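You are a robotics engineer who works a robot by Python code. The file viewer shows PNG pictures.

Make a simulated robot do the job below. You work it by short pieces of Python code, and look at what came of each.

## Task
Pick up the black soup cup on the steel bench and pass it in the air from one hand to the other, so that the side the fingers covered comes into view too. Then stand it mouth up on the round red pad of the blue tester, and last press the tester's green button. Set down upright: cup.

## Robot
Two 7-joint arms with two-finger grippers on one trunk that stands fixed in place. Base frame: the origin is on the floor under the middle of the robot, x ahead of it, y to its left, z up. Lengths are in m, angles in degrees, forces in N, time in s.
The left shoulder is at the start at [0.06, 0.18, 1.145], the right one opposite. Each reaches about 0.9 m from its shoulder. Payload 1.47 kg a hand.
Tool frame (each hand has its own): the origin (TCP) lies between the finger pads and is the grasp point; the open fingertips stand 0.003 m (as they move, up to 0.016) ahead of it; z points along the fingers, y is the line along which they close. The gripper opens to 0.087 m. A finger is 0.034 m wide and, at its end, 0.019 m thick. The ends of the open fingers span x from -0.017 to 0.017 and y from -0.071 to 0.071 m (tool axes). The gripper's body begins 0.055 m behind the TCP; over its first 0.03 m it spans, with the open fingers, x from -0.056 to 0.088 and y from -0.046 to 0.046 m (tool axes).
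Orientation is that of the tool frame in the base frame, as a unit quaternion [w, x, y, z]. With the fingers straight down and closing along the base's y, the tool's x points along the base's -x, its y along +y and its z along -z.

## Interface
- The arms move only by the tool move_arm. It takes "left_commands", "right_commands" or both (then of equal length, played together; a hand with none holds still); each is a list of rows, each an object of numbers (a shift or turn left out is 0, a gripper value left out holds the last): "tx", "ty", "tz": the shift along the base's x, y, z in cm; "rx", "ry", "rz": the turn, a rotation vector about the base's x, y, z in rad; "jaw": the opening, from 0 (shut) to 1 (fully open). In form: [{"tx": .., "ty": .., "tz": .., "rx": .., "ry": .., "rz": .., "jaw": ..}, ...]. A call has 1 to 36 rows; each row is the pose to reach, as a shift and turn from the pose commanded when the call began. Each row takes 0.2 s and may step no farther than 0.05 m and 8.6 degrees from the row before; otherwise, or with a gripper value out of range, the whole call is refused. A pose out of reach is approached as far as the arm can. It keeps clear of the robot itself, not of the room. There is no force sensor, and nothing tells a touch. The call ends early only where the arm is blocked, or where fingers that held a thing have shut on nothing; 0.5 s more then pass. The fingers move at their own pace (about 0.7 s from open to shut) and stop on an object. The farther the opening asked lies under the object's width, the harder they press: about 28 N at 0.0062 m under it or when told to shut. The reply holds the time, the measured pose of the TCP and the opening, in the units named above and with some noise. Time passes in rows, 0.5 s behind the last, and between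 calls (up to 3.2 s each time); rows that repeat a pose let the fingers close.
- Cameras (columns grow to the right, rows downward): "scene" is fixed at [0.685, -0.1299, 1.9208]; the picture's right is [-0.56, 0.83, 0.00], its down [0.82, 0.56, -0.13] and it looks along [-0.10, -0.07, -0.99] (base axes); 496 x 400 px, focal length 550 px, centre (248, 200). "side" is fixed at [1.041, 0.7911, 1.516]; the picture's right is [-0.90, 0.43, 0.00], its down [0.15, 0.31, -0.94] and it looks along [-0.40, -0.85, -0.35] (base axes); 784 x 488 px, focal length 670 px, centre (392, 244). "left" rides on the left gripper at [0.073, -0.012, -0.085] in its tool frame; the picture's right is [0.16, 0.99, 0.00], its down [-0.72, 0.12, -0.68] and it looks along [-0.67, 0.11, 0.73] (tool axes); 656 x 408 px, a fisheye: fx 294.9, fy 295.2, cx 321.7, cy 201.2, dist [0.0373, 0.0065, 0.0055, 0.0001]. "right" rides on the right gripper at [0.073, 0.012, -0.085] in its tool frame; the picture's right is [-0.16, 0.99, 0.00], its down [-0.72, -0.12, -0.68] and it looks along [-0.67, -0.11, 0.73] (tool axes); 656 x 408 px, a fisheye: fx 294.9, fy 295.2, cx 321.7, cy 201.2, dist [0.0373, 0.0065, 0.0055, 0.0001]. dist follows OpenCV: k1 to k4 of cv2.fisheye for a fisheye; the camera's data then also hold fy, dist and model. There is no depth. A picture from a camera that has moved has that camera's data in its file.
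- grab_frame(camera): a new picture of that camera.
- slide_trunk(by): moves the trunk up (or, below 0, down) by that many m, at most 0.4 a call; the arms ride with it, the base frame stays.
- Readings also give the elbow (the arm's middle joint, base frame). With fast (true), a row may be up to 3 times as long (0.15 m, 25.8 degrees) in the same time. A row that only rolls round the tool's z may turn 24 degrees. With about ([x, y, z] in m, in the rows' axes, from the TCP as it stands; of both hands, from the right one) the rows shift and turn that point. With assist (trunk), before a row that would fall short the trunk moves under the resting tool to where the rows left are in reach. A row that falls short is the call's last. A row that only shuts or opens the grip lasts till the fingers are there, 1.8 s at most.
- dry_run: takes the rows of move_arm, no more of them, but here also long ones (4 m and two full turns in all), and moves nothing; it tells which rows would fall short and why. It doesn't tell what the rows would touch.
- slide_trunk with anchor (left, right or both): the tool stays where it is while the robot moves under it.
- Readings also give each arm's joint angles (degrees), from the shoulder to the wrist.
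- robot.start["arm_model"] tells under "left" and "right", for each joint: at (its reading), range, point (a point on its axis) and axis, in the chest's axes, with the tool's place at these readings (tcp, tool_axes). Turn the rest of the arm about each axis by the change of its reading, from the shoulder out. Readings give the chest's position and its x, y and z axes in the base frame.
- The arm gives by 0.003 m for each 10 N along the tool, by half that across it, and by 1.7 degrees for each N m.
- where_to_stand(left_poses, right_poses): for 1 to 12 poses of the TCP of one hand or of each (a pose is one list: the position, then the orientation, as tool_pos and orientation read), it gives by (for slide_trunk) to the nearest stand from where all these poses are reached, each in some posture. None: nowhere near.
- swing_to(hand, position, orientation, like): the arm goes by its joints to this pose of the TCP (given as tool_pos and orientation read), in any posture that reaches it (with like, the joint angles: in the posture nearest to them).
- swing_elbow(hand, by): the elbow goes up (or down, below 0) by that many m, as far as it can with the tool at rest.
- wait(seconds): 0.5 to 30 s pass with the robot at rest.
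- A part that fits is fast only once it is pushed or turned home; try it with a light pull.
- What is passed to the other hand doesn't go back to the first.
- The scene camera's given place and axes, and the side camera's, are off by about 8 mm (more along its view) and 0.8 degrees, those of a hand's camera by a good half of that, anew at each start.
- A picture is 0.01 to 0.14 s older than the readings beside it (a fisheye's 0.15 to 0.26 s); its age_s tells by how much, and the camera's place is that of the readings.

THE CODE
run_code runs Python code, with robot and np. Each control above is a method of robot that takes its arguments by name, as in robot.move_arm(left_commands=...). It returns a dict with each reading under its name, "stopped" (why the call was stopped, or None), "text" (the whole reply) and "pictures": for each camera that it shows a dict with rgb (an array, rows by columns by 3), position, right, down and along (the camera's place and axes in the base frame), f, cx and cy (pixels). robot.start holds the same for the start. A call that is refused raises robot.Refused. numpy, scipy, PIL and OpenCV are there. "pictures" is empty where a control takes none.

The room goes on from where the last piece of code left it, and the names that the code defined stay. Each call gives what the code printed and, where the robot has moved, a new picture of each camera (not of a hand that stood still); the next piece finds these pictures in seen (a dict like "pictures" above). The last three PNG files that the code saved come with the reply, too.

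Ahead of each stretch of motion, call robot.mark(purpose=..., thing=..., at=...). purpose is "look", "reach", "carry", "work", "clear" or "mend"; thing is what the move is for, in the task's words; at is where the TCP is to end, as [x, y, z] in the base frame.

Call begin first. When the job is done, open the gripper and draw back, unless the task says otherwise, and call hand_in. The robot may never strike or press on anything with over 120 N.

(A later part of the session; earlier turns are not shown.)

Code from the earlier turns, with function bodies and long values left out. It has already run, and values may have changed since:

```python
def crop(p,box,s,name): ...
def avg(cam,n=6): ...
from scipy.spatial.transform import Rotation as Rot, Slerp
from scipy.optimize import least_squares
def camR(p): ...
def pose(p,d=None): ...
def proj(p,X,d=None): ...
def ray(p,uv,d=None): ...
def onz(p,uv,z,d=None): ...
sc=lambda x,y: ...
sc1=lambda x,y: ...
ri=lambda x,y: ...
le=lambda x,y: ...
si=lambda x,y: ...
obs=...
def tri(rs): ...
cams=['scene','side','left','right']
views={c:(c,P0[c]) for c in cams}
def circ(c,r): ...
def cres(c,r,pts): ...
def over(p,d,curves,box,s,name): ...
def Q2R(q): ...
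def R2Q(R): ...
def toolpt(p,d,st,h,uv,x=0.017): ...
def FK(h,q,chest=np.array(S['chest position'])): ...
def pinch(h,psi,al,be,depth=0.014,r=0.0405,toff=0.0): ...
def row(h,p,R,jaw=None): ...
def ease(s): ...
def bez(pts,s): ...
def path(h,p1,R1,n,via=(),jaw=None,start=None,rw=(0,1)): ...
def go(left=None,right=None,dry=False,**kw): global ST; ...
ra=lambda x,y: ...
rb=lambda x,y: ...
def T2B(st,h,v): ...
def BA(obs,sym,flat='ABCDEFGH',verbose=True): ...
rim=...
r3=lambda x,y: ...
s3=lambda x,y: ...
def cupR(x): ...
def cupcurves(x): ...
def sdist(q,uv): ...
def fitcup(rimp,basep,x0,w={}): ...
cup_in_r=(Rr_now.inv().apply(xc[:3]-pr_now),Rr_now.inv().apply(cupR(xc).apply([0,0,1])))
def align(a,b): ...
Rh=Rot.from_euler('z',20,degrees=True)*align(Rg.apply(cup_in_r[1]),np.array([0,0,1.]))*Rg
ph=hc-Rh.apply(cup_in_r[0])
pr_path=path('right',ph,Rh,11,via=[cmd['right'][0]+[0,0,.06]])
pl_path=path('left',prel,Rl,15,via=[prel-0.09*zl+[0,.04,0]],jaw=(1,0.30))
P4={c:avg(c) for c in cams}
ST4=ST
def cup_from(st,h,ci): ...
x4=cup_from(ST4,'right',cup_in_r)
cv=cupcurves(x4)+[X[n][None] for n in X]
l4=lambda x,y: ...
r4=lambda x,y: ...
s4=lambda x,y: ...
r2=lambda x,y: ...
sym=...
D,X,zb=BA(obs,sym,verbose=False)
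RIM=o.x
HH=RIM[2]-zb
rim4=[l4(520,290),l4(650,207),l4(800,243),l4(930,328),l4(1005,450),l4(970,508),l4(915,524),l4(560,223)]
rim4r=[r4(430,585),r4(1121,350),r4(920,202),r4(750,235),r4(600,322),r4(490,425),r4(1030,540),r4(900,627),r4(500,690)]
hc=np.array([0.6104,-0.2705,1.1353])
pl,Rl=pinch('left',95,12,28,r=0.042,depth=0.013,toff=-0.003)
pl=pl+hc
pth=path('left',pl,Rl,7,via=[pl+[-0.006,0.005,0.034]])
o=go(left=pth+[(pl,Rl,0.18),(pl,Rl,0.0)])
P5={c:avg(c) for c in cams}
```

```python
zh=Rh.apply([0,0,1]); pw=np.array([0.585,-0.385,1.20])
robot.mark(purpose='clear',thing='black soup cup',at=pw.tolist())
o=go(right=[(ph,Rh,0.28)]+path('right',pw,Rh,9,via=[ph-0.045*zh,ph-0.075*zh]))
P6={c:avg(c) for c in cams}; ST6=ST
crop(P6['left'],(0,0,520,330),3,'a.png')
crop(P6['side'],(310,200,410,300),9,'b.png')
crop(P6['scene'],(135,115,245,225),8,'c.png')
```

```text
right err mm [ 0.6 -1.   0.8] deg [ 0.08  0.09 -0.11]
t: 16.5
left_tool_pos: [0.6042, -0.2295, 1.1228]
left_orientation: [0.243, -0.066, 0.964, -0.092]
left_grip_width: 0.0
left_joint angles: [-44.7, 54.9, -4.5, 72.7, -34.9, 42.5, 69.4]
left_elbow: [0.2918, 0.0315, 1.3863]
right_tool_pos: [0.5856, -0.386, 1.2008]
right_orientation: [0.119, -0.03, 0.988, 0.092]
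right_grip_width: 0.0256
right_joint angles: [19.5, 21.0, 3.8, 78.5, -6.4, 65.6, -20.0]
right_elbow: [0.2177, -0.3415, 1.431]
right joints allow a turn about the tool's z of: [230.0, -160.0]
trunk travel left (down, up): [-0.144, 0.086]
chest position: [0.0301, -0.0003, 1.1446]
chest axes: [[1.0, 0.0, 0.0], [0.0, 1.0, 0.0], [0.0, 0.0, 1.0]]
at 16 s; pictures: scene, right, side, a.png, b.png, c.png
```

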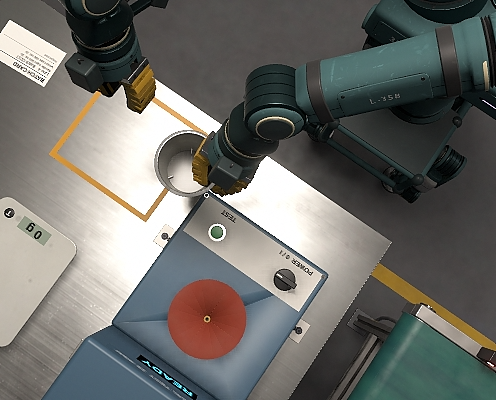

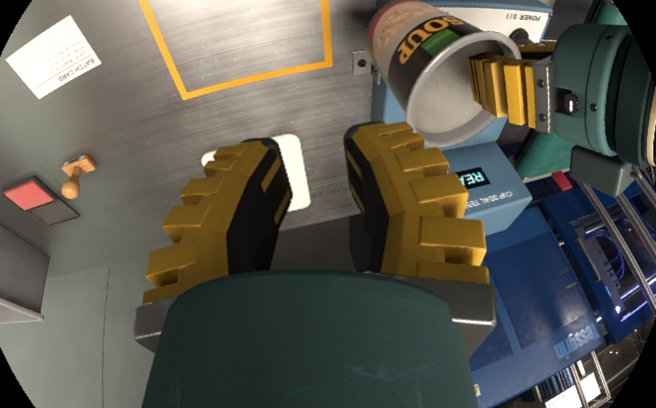

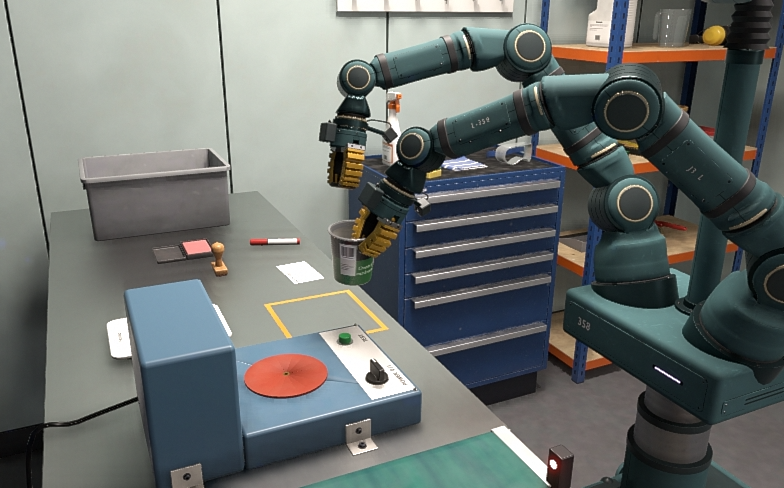

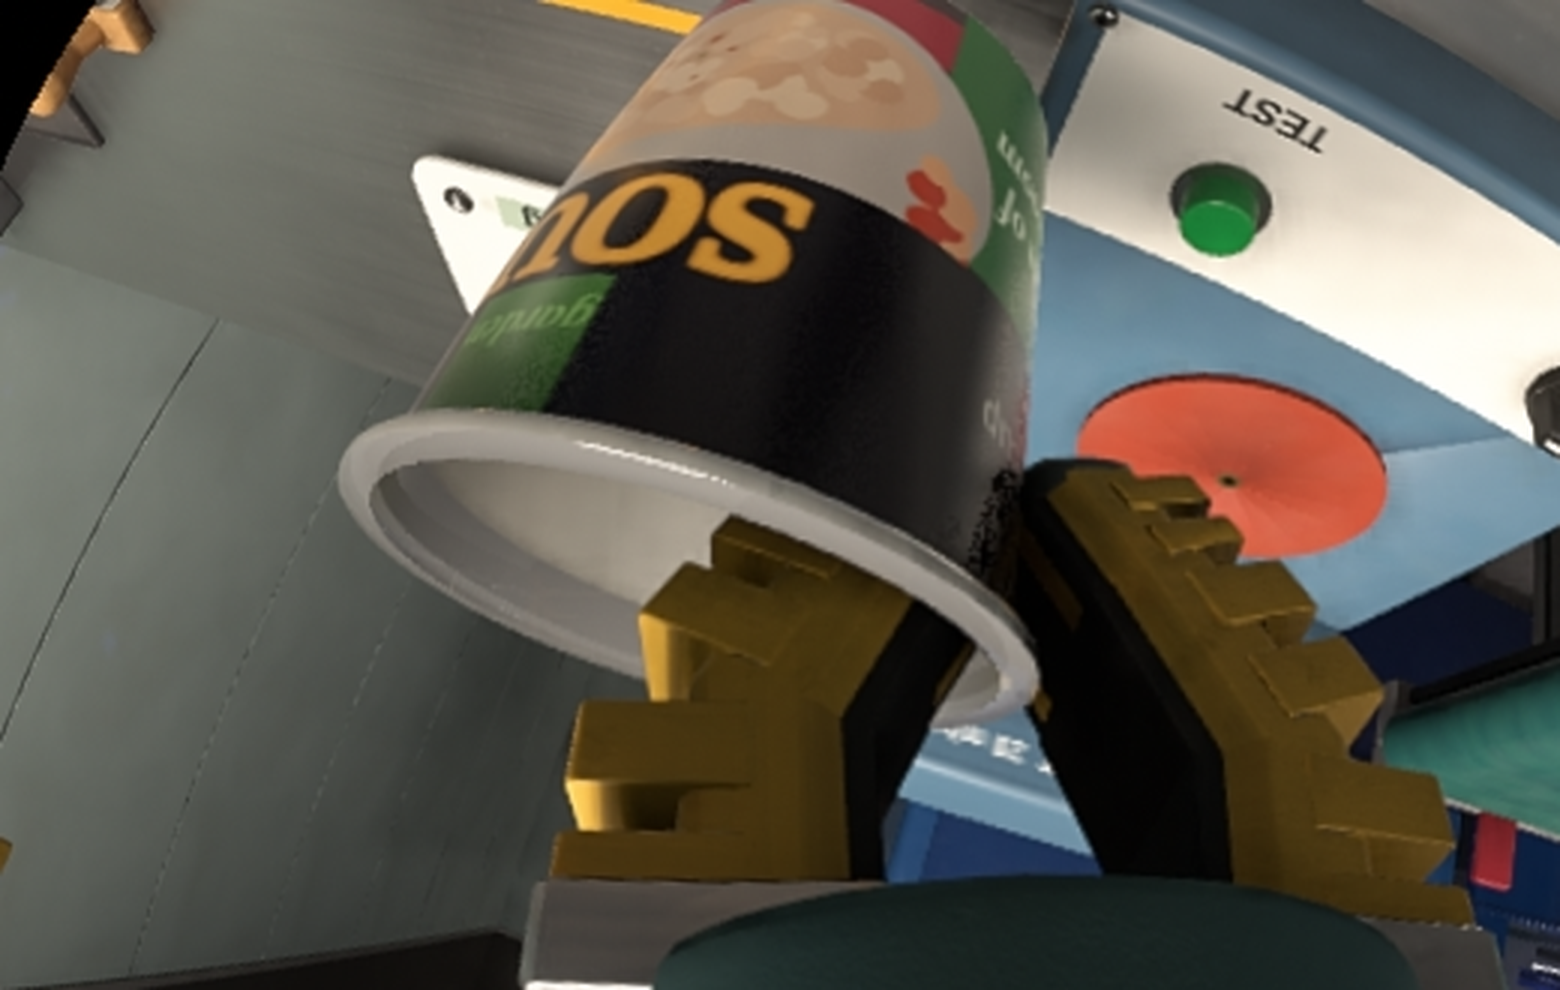

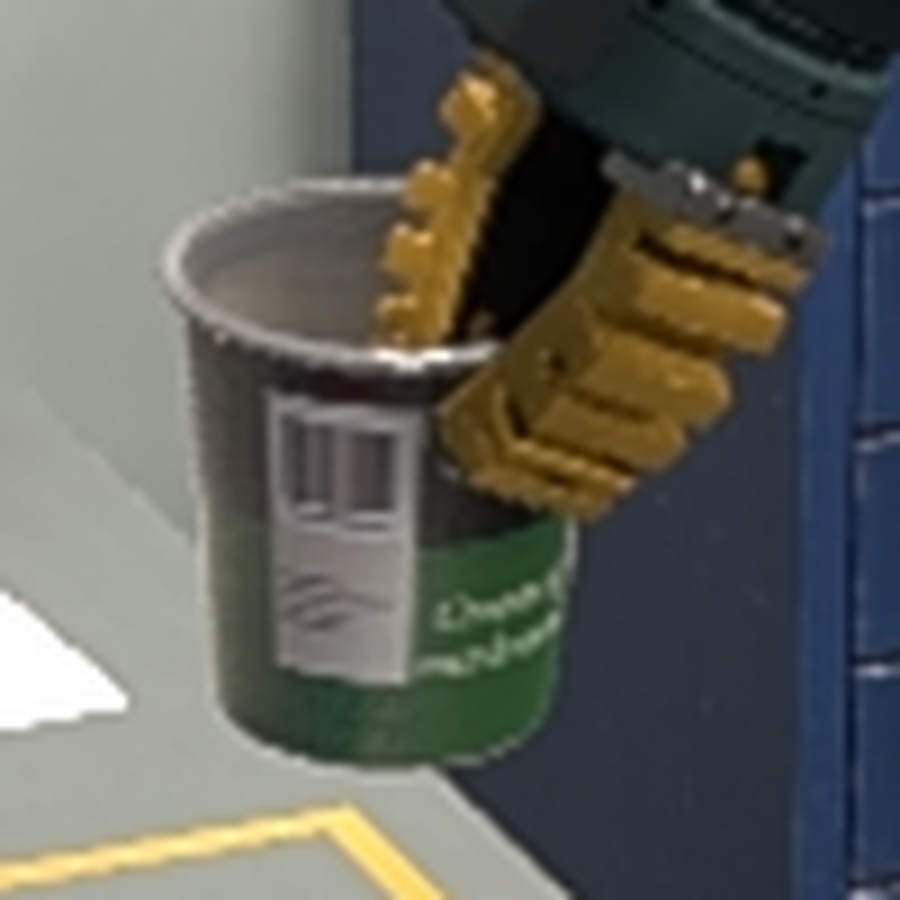

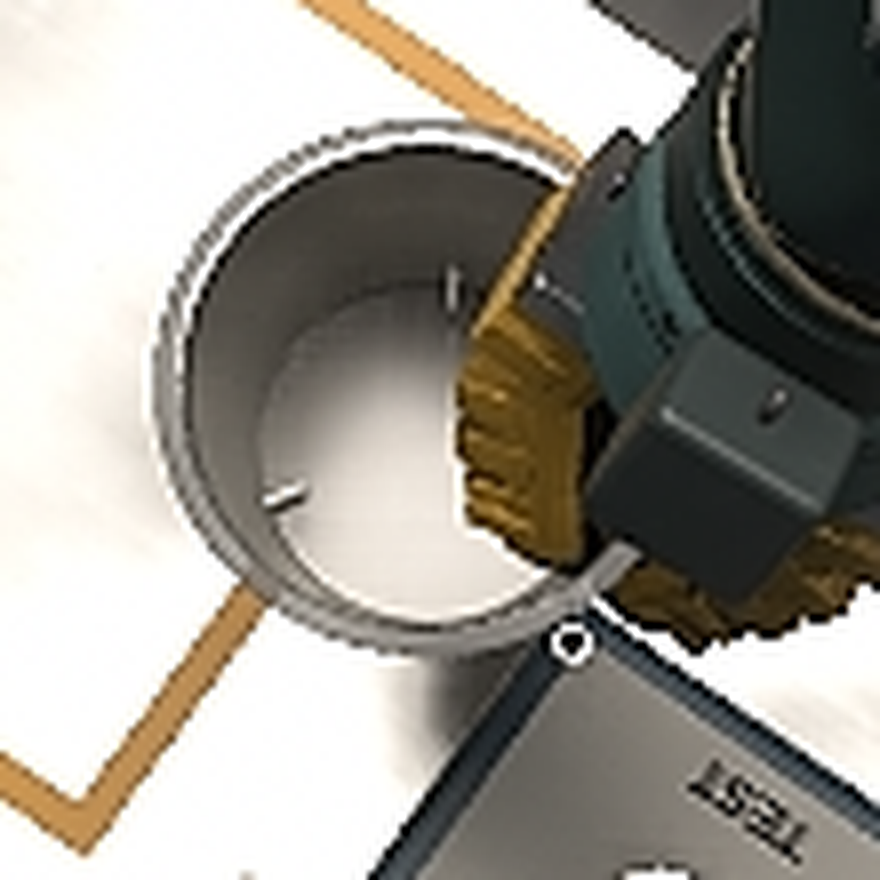

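```python
views['l6']=('left',P6['left']); views['s6']=('side',P6['side']); views['c6']=('scene',P6['scene'])
l6=lambda x,y:('l6',(x/3,y/3)); s6=lambda x,y:('s6',(x/9+310,y/9+200)); c6=lambda x,y:('c6',(x/8+135,y/8+115))
obs['btn'].append(l6(1217,228)); obs['pad'].append(l6(1229,481)); obs['T'].append(l6(459,200)); obs['s1'].append(l6(1104,16))
D,X,zb=BA(obs,sym,verbose=False)
rim6=[l6(338,478),l6(480,414),l6(700,462),l6(900,552),l6(1039,680),l6(990,717),l6(600,662),l6(450,587),l6(380,532),s6(164,258),s6(330,178),s6(400,368),c6(152,390),c6(420,120),c6(420,658),c6(230,198),c6(230,578)]
base6=[s6(390,768),s6(217,700),s6(552,690),s6(290,755),s6(490,753),l6(1000,35),l6(1038,95)]
x6=fitcup(rim6,base6,x4,{'l6':.4})
Rl_now=Q2R(ST6['left_orientation']); pl_now=np.array(ST6['left_tool_pos'])
cup_in_l=(Rl_now.inv().apply(x6[:3]-pl_now),Rl_now.inv().apply(cupR(x6).apply([0,0,1]))); print(cup_in_l,HH)
for yaw in (5,10,15,20,25):
    Rp=Rot.from_euler('z',yaw,degrees=True)*align(Rl.apply(cup_in_l[1]),np.array([0,0,1.]))*Rl
    pp=X['pad']+[0,0,HH]-Rp.apply(cup_in_l[0])
    print(yaw,pp.round(4),[np.linalg.norm(pp+[0,0,dz]-.192*Rp.apply([0,0,1])-[.06,.18,1.145]).round(4) for dz in (0,.02,.05)])
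    go(left=path('left',pp+[0,0,.015],Rp,13,via=[pp+[-.02,-.005,.075]])+[(pp,Rp,None)],dry=True)
over(P6['right'],D['right'],cupcurves(x6),(340,0,560,170),5,'a.png')
```

```text
cost 45.78605237930236 bench 0.9011518500442391 0.0017723279950310562
scene [-1.8 -0.2 20. ] [-0.7   1.05 -0.81]
side [ 4.4  0.5 -5. ] [ 0.83  0.09 -0.32]
left [-3.1 -2.1 -6.5] [-0.04 -0.1   0.2 ]
right [ 1.8  0.3 -0.5] [-0.94  0.14 -0.21]
btn [ 0.6603 -0.1905  0.9713] [1.2 0.7 1.7] [[0.0, -0.4], [-0.1, 0.5], [-0.0, 0.2], [0.9, 1.3], [-0.3, -1.1]]
pad [ 0.7884 -0.1209  0.9642] [1.4 0.8 1.6] [[0.0, -0.3], [-0.1, 0.3], [-0.0, 0.2], [-0.2, -0.3], [0.4, 0.7], [-0.3, -0.0]]
p3 [ 0.691  -0.2408  0.9609] [1.2 0.7 1.6] [[-0.5, 0.1], [0.2, -0.2], [-0.0, -0.0], [0.4, -0.3]]
[[ 0.0166  0.0472 -0.0314]
 [ 0.0164  0.0467 -0.0175]
 [ 0.0162  0.0434 -0.003 ]
 [ 0.0164  0.0422  0.0056]
 [ 0.0173  0.0368 -0.0721]
 [ 0.0166  0.0471 -0.0298]
 [ 0.0167  0.0463 -0.0156]
 [ 0.0168  0.0445 -0.0492]
 [ 0.0162  0.0406  0.0082]
 [ 0.0157  0.043   0.0002]]
cup [ 0.6091 -0.2689  1.1374] tilt [-4.7 -0.3] [ 0.  -0.3  0.   0.8  0.5  0.2 -0.6 -0.1  0.4  1.1 -0.  -0.8  0.4  0.4
  0.3  0.3  0.2 -0.1 -0.1  0.  -0.2 -0.1  0.   0.3]
(array([-0.00412063, -0.0418455 , -0.00456882]), array([-0.46329187, -0.12879407, -0.87679686])) 0.09512664264113857
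5 [ 0.7798 -0.0811  1.048 ] [np.float64(0.6813), np.float64(0.6837), np.float64(0.6883)]
DRY: every row is in reach
10 [ 0.7763 -0.082   1.048 ] [np.float64(0.6814), np.float64(0.6838), np.float64(0.6884)]
DRY: every row is in reach
15 [ 0.773  -0.0832  1.048 ] [np.float64(0.6824), np.float64(0.6848), np.float64(0.6895)]
DRY: every row is in reach
20 [ 0.7698 -0.0846  1.048 ] [np.float64(0.6845), np.float64(0.6869), np.float64(0.6915)]
DRY: every row is in reach
25 [ 0.7667 -0.0864  1.048 ] [np.float64(0.6874), np.float64(0.6898), np.float64(0.6944)]
DRY: every row is in reach
at 16 s; pictures: scene, side, a.png
```

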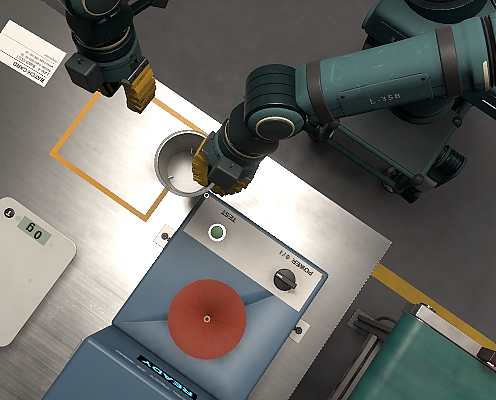

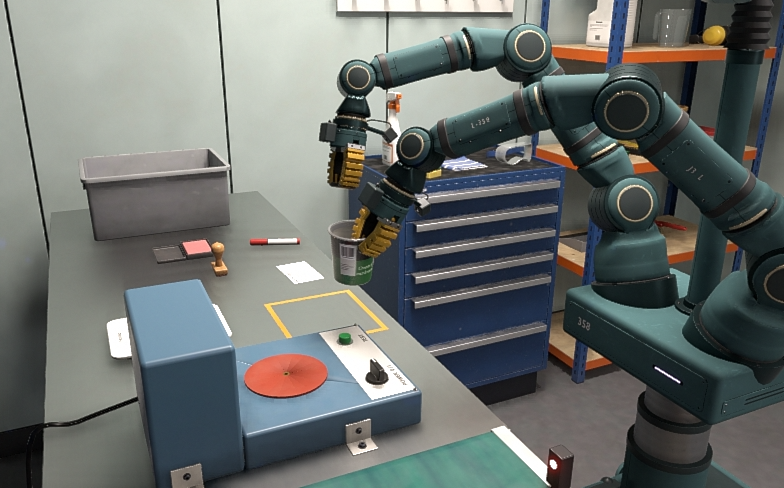

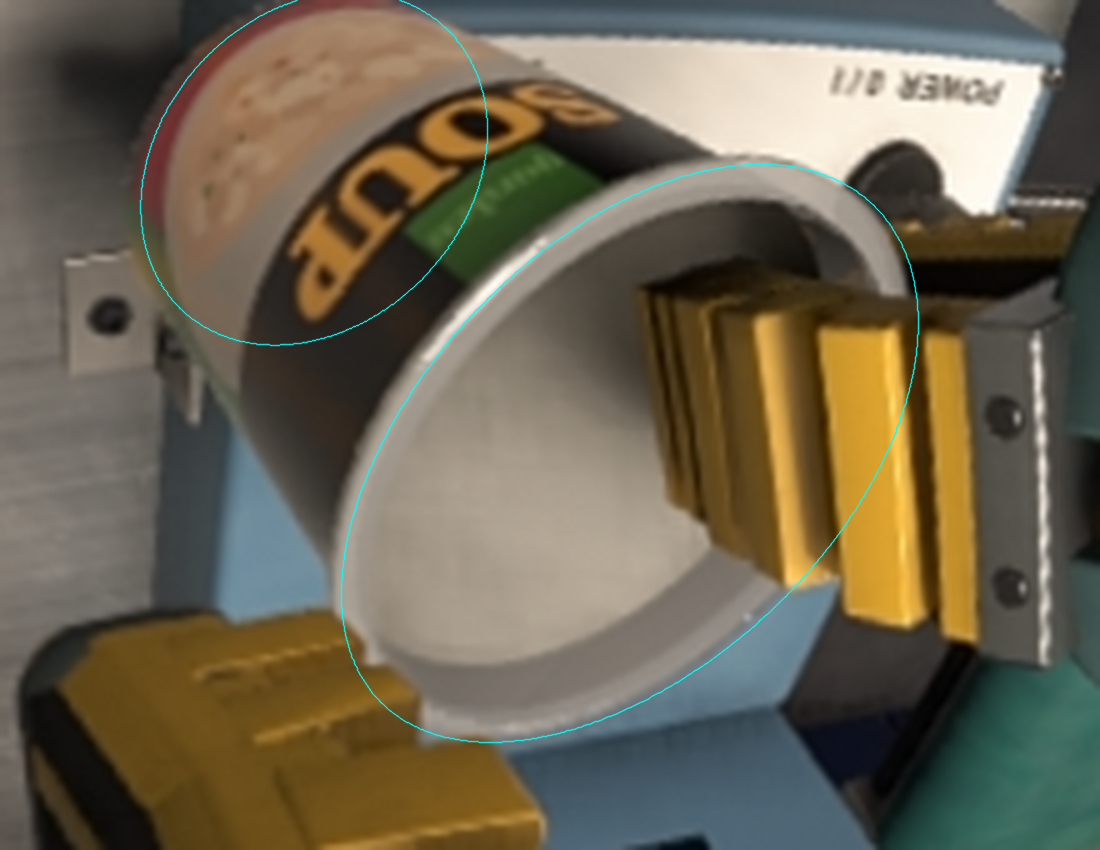

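```python
Rp=Rot.from_euler('z',6,degrees=True)*align(Rl.apply(cup_in_l[1]),np.array([0,0,1.]))*Rl
pp=X['pad']+[0,0,HH]-Rp.apply(cup_in_l[0])
robot.mark(purpose='carry',thing='black soup cup',at=pp.tolist())
o=go(left=path('left',pp+[0,0,.013],Rp,13,via=[pp+[-.025,-.008,.075]]))
P7={c:avg(c) for c in cams}; ST7=ST
x7=cup_from(ST7,'left',cup_in_l); print(x7)
cv=cupcurves(x7)+[circ(X['pad'],.0652)]
over(P7['left'],D['left'],cv,(0,0,520,330),3,'a.png')
over(P7['side'],D['side'],cv,(230,280,350,410),8,'b.png')
over(P7['scene'],D['scene'],cv,(150,270,270,390),8,'c.png')
```

```text
left err mm [-0.9 -0.2  0.4] deg [-0.22  0.11 -0.  ]
t: 19.3
left_tool_pos: [0.7782, -0.0814, 1.0614]
left_orientation: [0.244, -0.109, 0.963, -0.041]
left_grip_width: 0.0
left_joint angles: [-24.4, 71.0, -3.1, 41.1, -31.1, 51.2, 48.0]
left_elbow: [0.3872, 0.0709, 1.272]
right_tool_pos: [0.5856, -0.386, 1.2008]
right_orientation: [0.119, -0.03, 0.988, 0.092]
right_grip_width: 0.0256
right_joint angles: [19.5, 21.0, 3.8, 78.5, -6.5, 65.6, -20.0]
right_elbow: [0.2173, -0.3431, 1.436]
left joints allow a turn about the tool's z of: [230.0, -140.0]
trunk travel left (down, up): [-0.144, 0.086]
chest position: [0.03, -0.0004, 1.1446]
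chest axes: [[1.0, 0.0, 0.0001], [0.0, 1.0, 0.0001], [-0.0001, -0.0001, 1.0]]
[ 0.78748927 -0.12104624  1.07283609 -0.00376627  0.00191261]
at 19 s; pictures: scene, left, side, a.png, b.png, c.png
```

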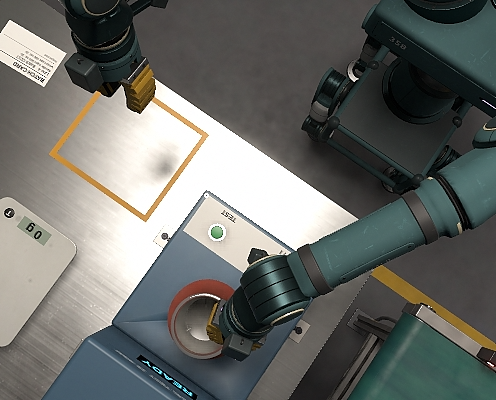

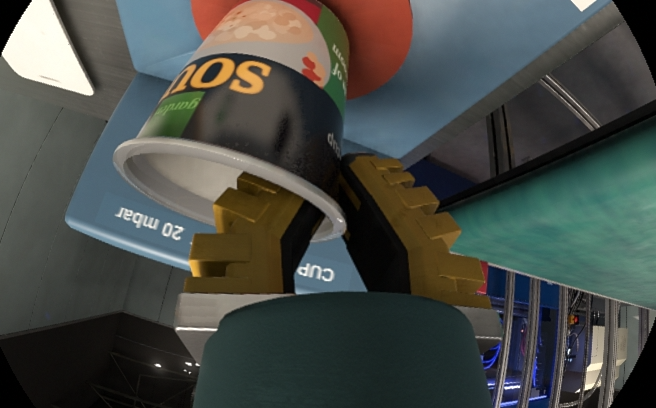

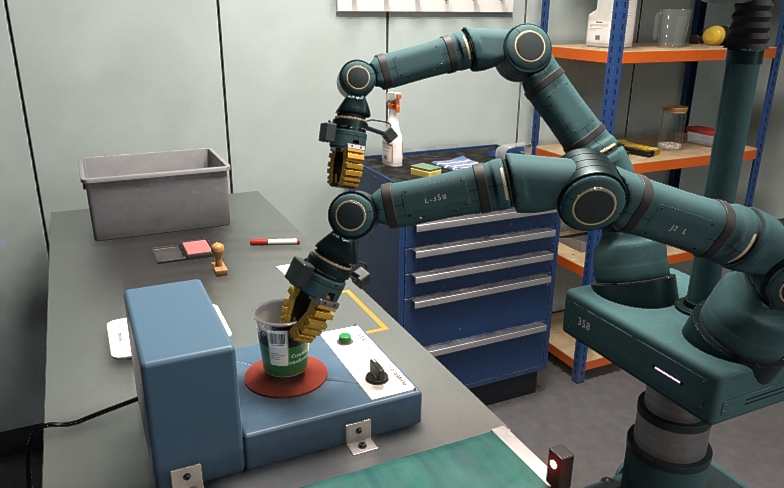

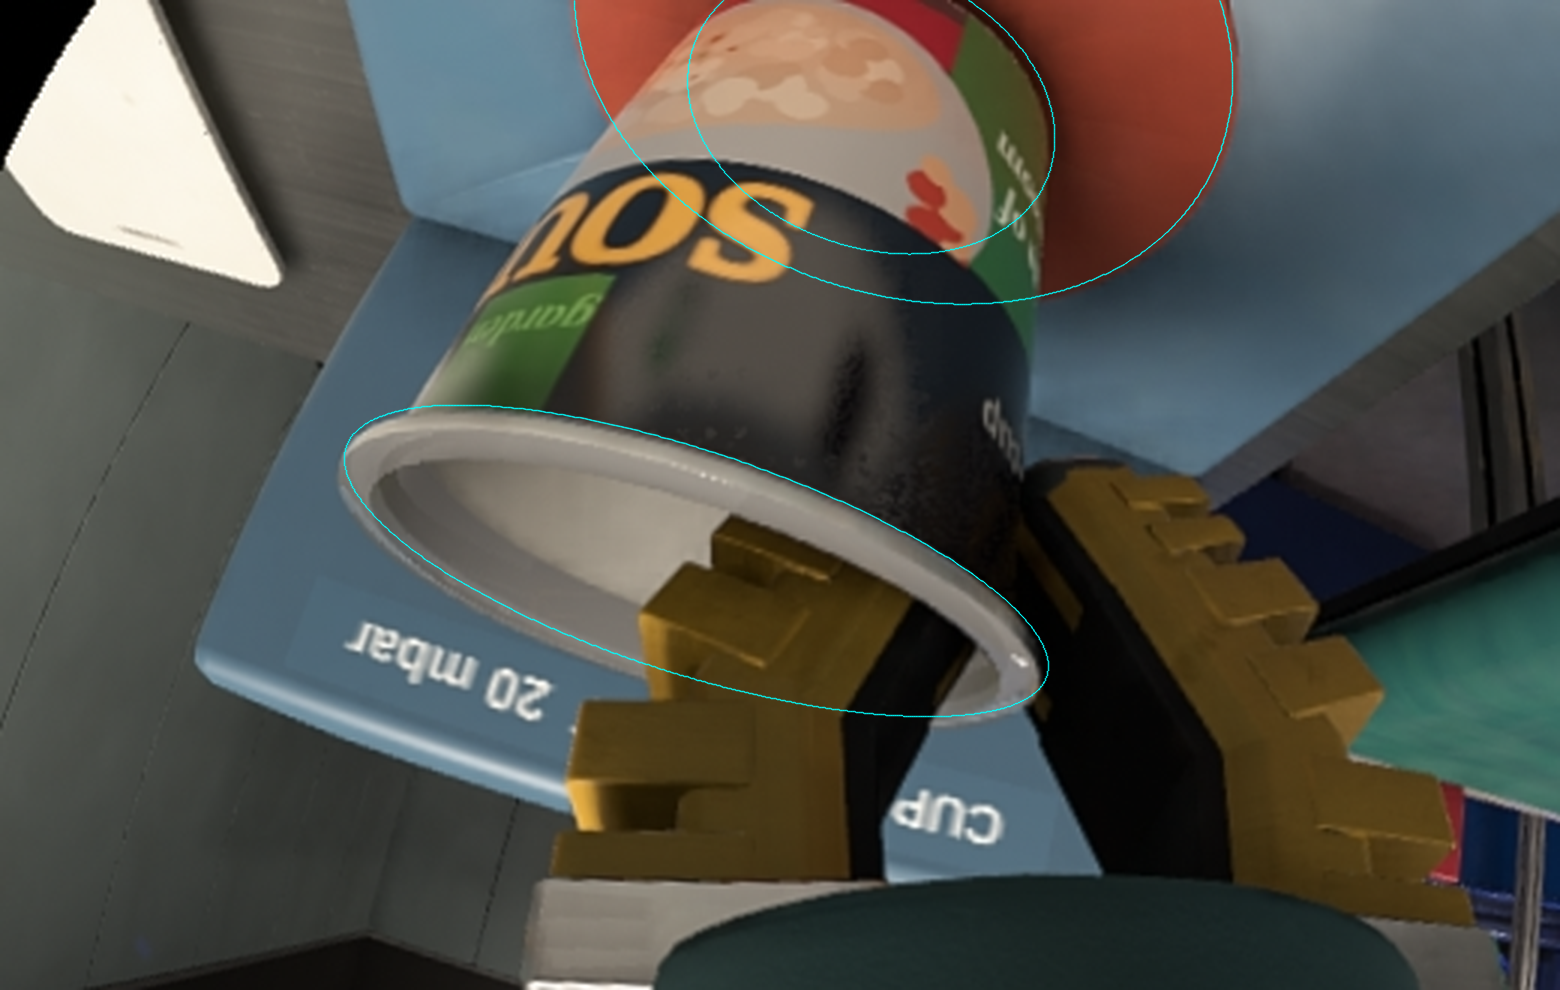

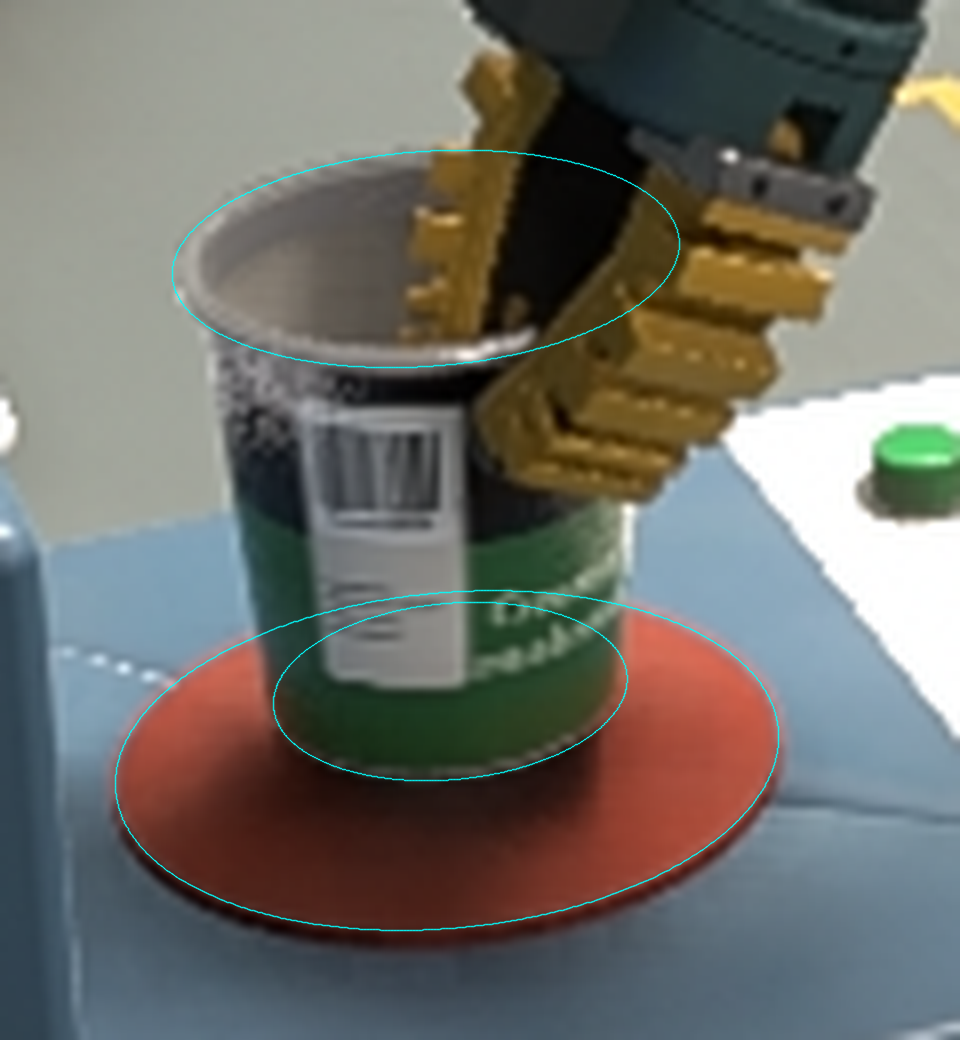

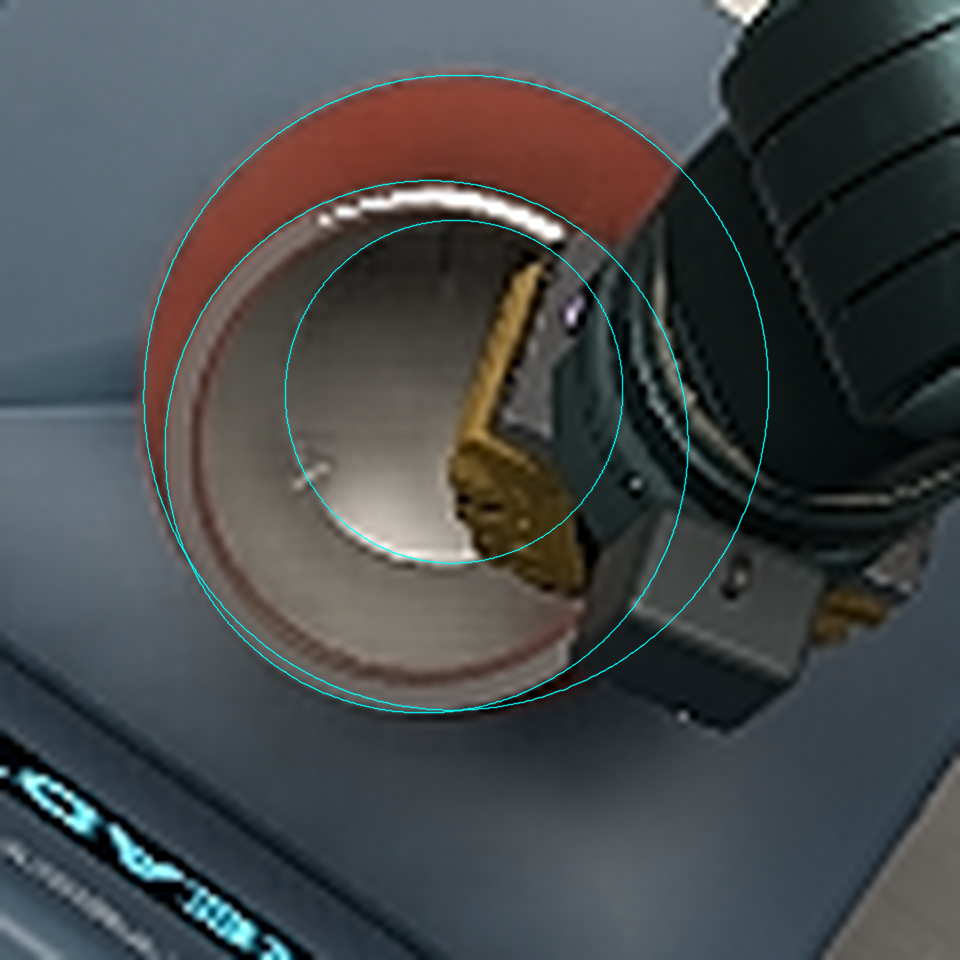

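```python
pd=pp+[0.0005,0.0002,-0.0018]
robot.mark(purpose='carry',thing='black soup cup',at=pd.tolist())
o=go(left=path('left',pd,Rp,4)+[(pd,Rp,None),(pd,Rp,0.34)])
P8={c:avg(c) for c in cams}; ST8=ST
xg=np.r_[X['pad']+[0,0,HH],0,0]
cv=cupcurves(xg)+[circ(X['pad'],.0652)]
over(P8['left'],D['left'],cv,(0,0,520,330),2,'a.png')
over(P8['side'],D['side'],cv,(230,280,350,410),7,'b.png')
over(P8['side'],D['side'],[circ(X['btn'],.0108),circ(np.r_[X['btn'][:2],X['p3'][2]],.0152)],(325,322,365,355),24,'c.png')
```

```text
left err mm [-0.9 -1.2 -0.7] deg [-0.24  0.11  0.11]
t: 21.1
left_tool_pos: [0.7787, -0.0822, 1.0455]
left_orientation: [0.244, -0.11, 0.963, -0.041]
left_grip_width: 0.0313
left_joint angles: [-24.1, 72.0, -3.5, 41.6, -31.2, 49.6, 48.5]
left_elbow: [0.3882, 0.0699, 1.266]
right_tool_pos: [0.5853, -0.3858, 1.201]
right_orientation: [0.119, -0.03, 0.988, 0.092]
right_grip_width: 0.0256
right_joint angles: [19.5, 20.9, 3.8, 78.5, -6.5, 65.6, -20.0]
right_elbow: [0.2173, -0.3409, 1.4328]
left joints allow a turn about the tool's z of: [230.0, -140.0]
trunk travel left (down, up): [-0.144, 0.086]
chest position: [0.03, -0.0003, 1.1446]
chest axes: [[1.0, 0.0, 0.0001], [0.0, 1.0, 0.0], [-0.0001, 0.0, 1.0]]
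at 21 s; pictures: scene, left, side, a.png, b.png, c.png
```

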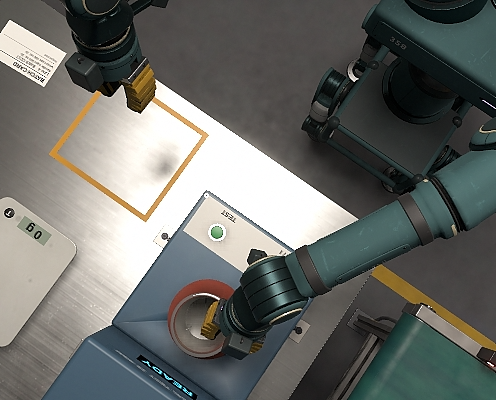

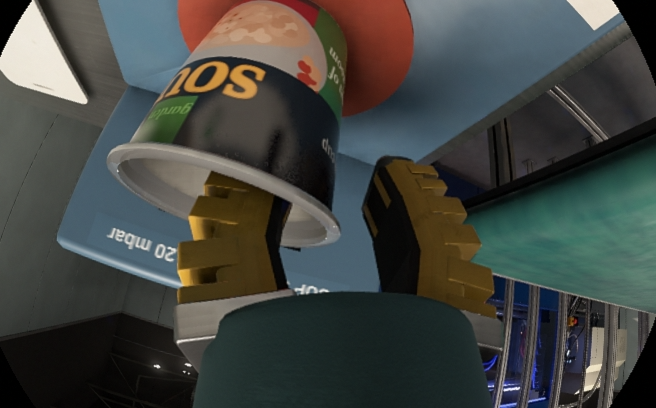

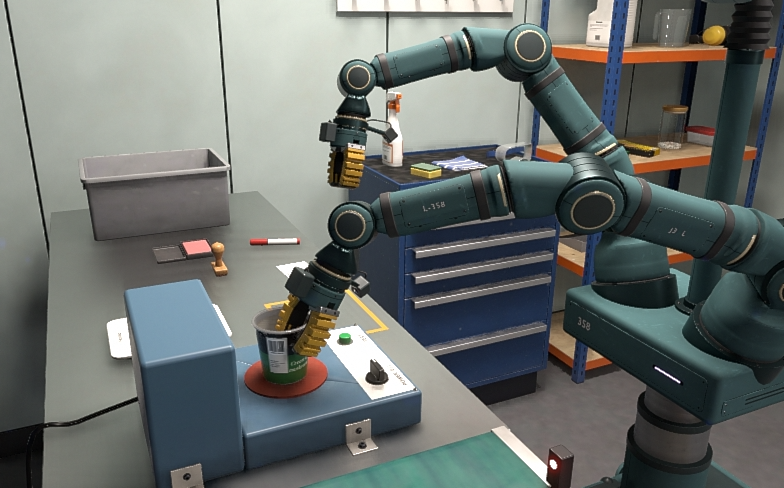

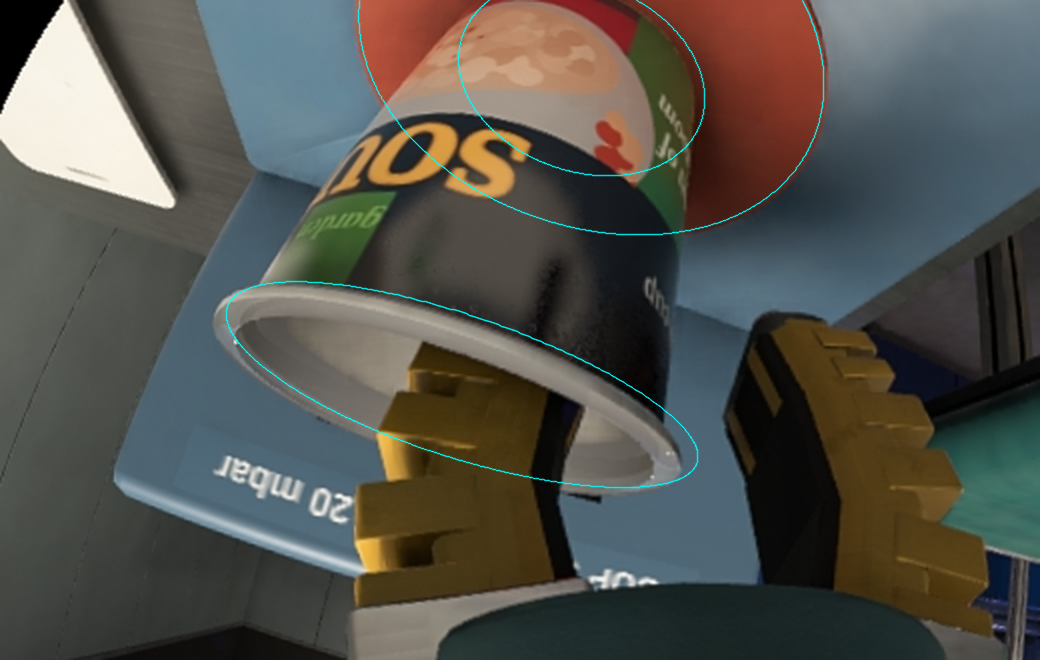

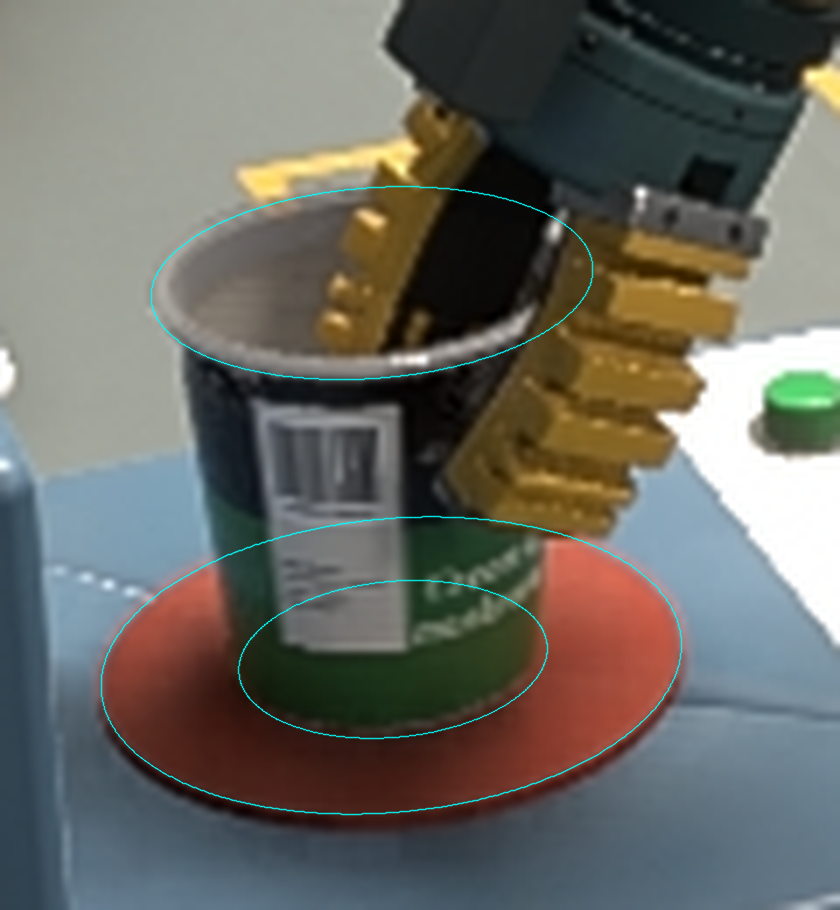

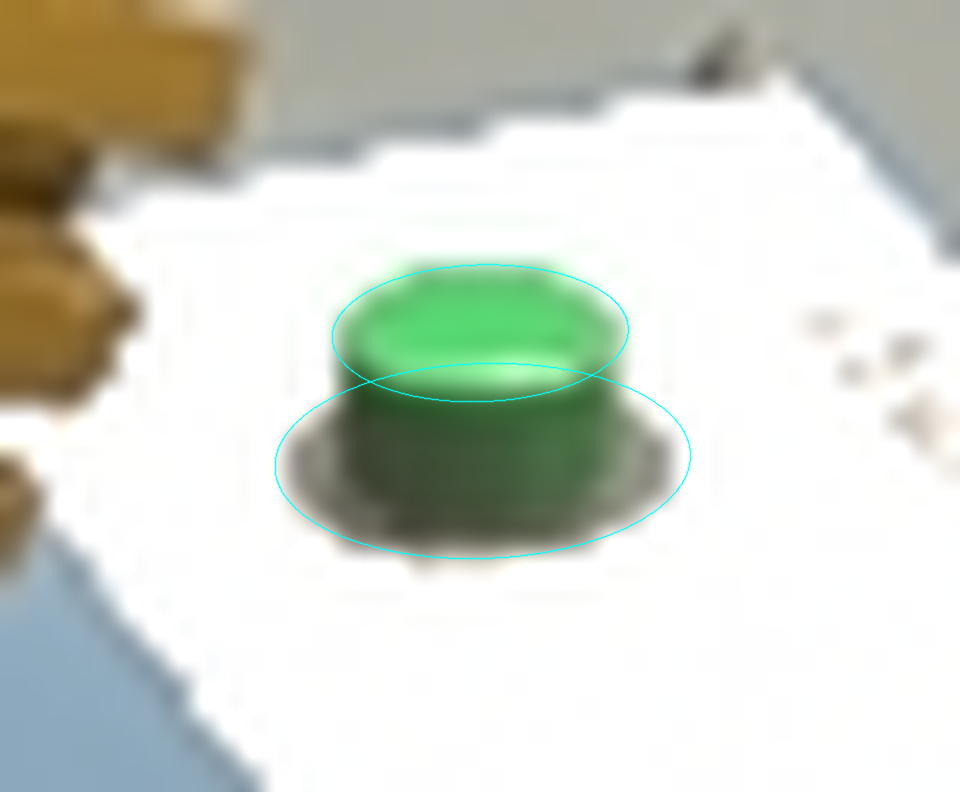

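```python
lw=np.array([0.63,0.05,1.18]); Rlw=Rot.from_euler('y',-18,degrees=True)*Q2R([0,0,1,0])
pth=path('left',lw,Rlw,13,via=[pd+[-.004,0,.06],pd+[-.02,.005,.11]],rw=(.4,1))
pth=[(p,R,(None if p[2]<pd[2]+.075 else min(1,0.34+(p[2]-pd[2]-.075)/.05*.66))) for p,R,j in pth]
for p,R,j in pth: print((p-pd).round(3),j)
robot.mark(purpose='clear',thing='black soup cup',at=lw.tolist())
o=go(left=pth)
if o is not None and not o['stopped']:
    Rb=Q2R([0,0,1,0]); pb=X['btn']+[0,0,0.036]
    robot.mark(purpose='reach',thing="tester's green button",at=pb.tolist())
    o=go(right=path('right',pb,Rb,13,via=[pb+[-.01,-.01,.13]],jaw=(0.28,0.0)))
    P9={c:avg(c) for c in cams}; ST9=ST
    tp=np.array(ST['right_tool_pos'])
    cv=[circ(X['btn'],.0105),np.array([tp,tp-[0,0,.036]]),tp[None],tp[None]-[0,0,.016]]
    over(P9['right'],D['right'],cv,(200,0,460,240),5,'a.png')
    over(P9['side'],D['side'],cv+cupcurves(xg),(240,270,400,400),8,'b.png')
```

```text
[-0.     0.     0.003] None
[-0.001  0.     0.011] None
[-0.003  0.001  0.024] None
[-0.006  0.002  0.039] None
[-0.012  0.006  0.056] None
[-0.021  0.013  0.072] None
[-0.035  0.025  0.088] 0.5145515336665363
[-0.055  0.042  0.102] 0.6997219065511405
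[-0.078  0.063  0.114] 0.8527692134187279
[-0.103  0.086  0.123] 0.9700491195373548
[-0.126  0.108  0.129] 1
[-0.143  0.125  0.133] 1
[-0.15   0.131  0.134] 1
left err mm [-1.3 -0.4 -0.9] deg [ 0.02  0.05 -0.11]
t: 24.2
left_tool_pos: [0.6287, 0.0496, 1.1791]
left_orientation: [0.156, 0.001, 0.988, 0.0]
left_grip_width: 0.0847
left_joint angles: [-19.9, 33.5, 1.8, 84.3, -31.4, 55.7, 34.4]
left_elbow: [0.2792, 0.204, 1.4368]
right_tool_pos: [0.5855, -0.3855, 1.2009]
right_orientation: [0.118, -0.03, 0.988, 0.092]
right_grip_width: 0.0256
right_joint angles: [19.5, 20.9, 3.8, 78.5, -6.5, 65.6, -20.0]
right_elbow: [0.2173, -0.3409, 1.4328]
left joints allow a turn about the tool's z of: [220.0, -200.0]
trunk travel left (down, up): [-0.144, 0.086]
chest position: [0.0301, -0.0001, 1.1445]
chest axes: [[1.0, 0.0, 0.0], [0.0, 1.0, -0.0002], [0.0, 0.0002, 1.0]]
right err mm [-0.   0.8  1.9] deg [ 0.34 -0.11  0.23]
t: 27.1
left_tool_pos: [0.6287, 0.0495, 1.1793]
left_orientation: [0.156, 0.001, 0.988, 0.0]
left_grip_width: 0.0847
left_joint angles: [-19.9, 33.5, 1.7, 84.3, -31.4, 55.8, 34.5]
left_elbow: [0.2781, 0.2022, 1.4381]
right_tool_pos: [0.6603, -0.1897, 1.0092]
right_orientation: [0.001, -0.002, 1.0, 0.003]
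right_grip_width: 0.0001
right_joint angles: [-1.3, 48.8, -0.7, 74.8, -22.7, 58.7, 12.9]
right_elbow: [0.3588, -0.2489, 1.3445]
right joints allow a turn about the tool's z of: [200.0, -200.0]
trunk travel left (down, up): [-0.144, 0.086]
chest position: [0.0303, -0.0003, 1.1447]
chest axes: [[1.0, 0.0, -0.0002], [0.0, 1.0, 0.0], [0.0002, 0.0, 1.0]]
at 27 s; pictures: scene, right, left, side, a.png, b.png
```

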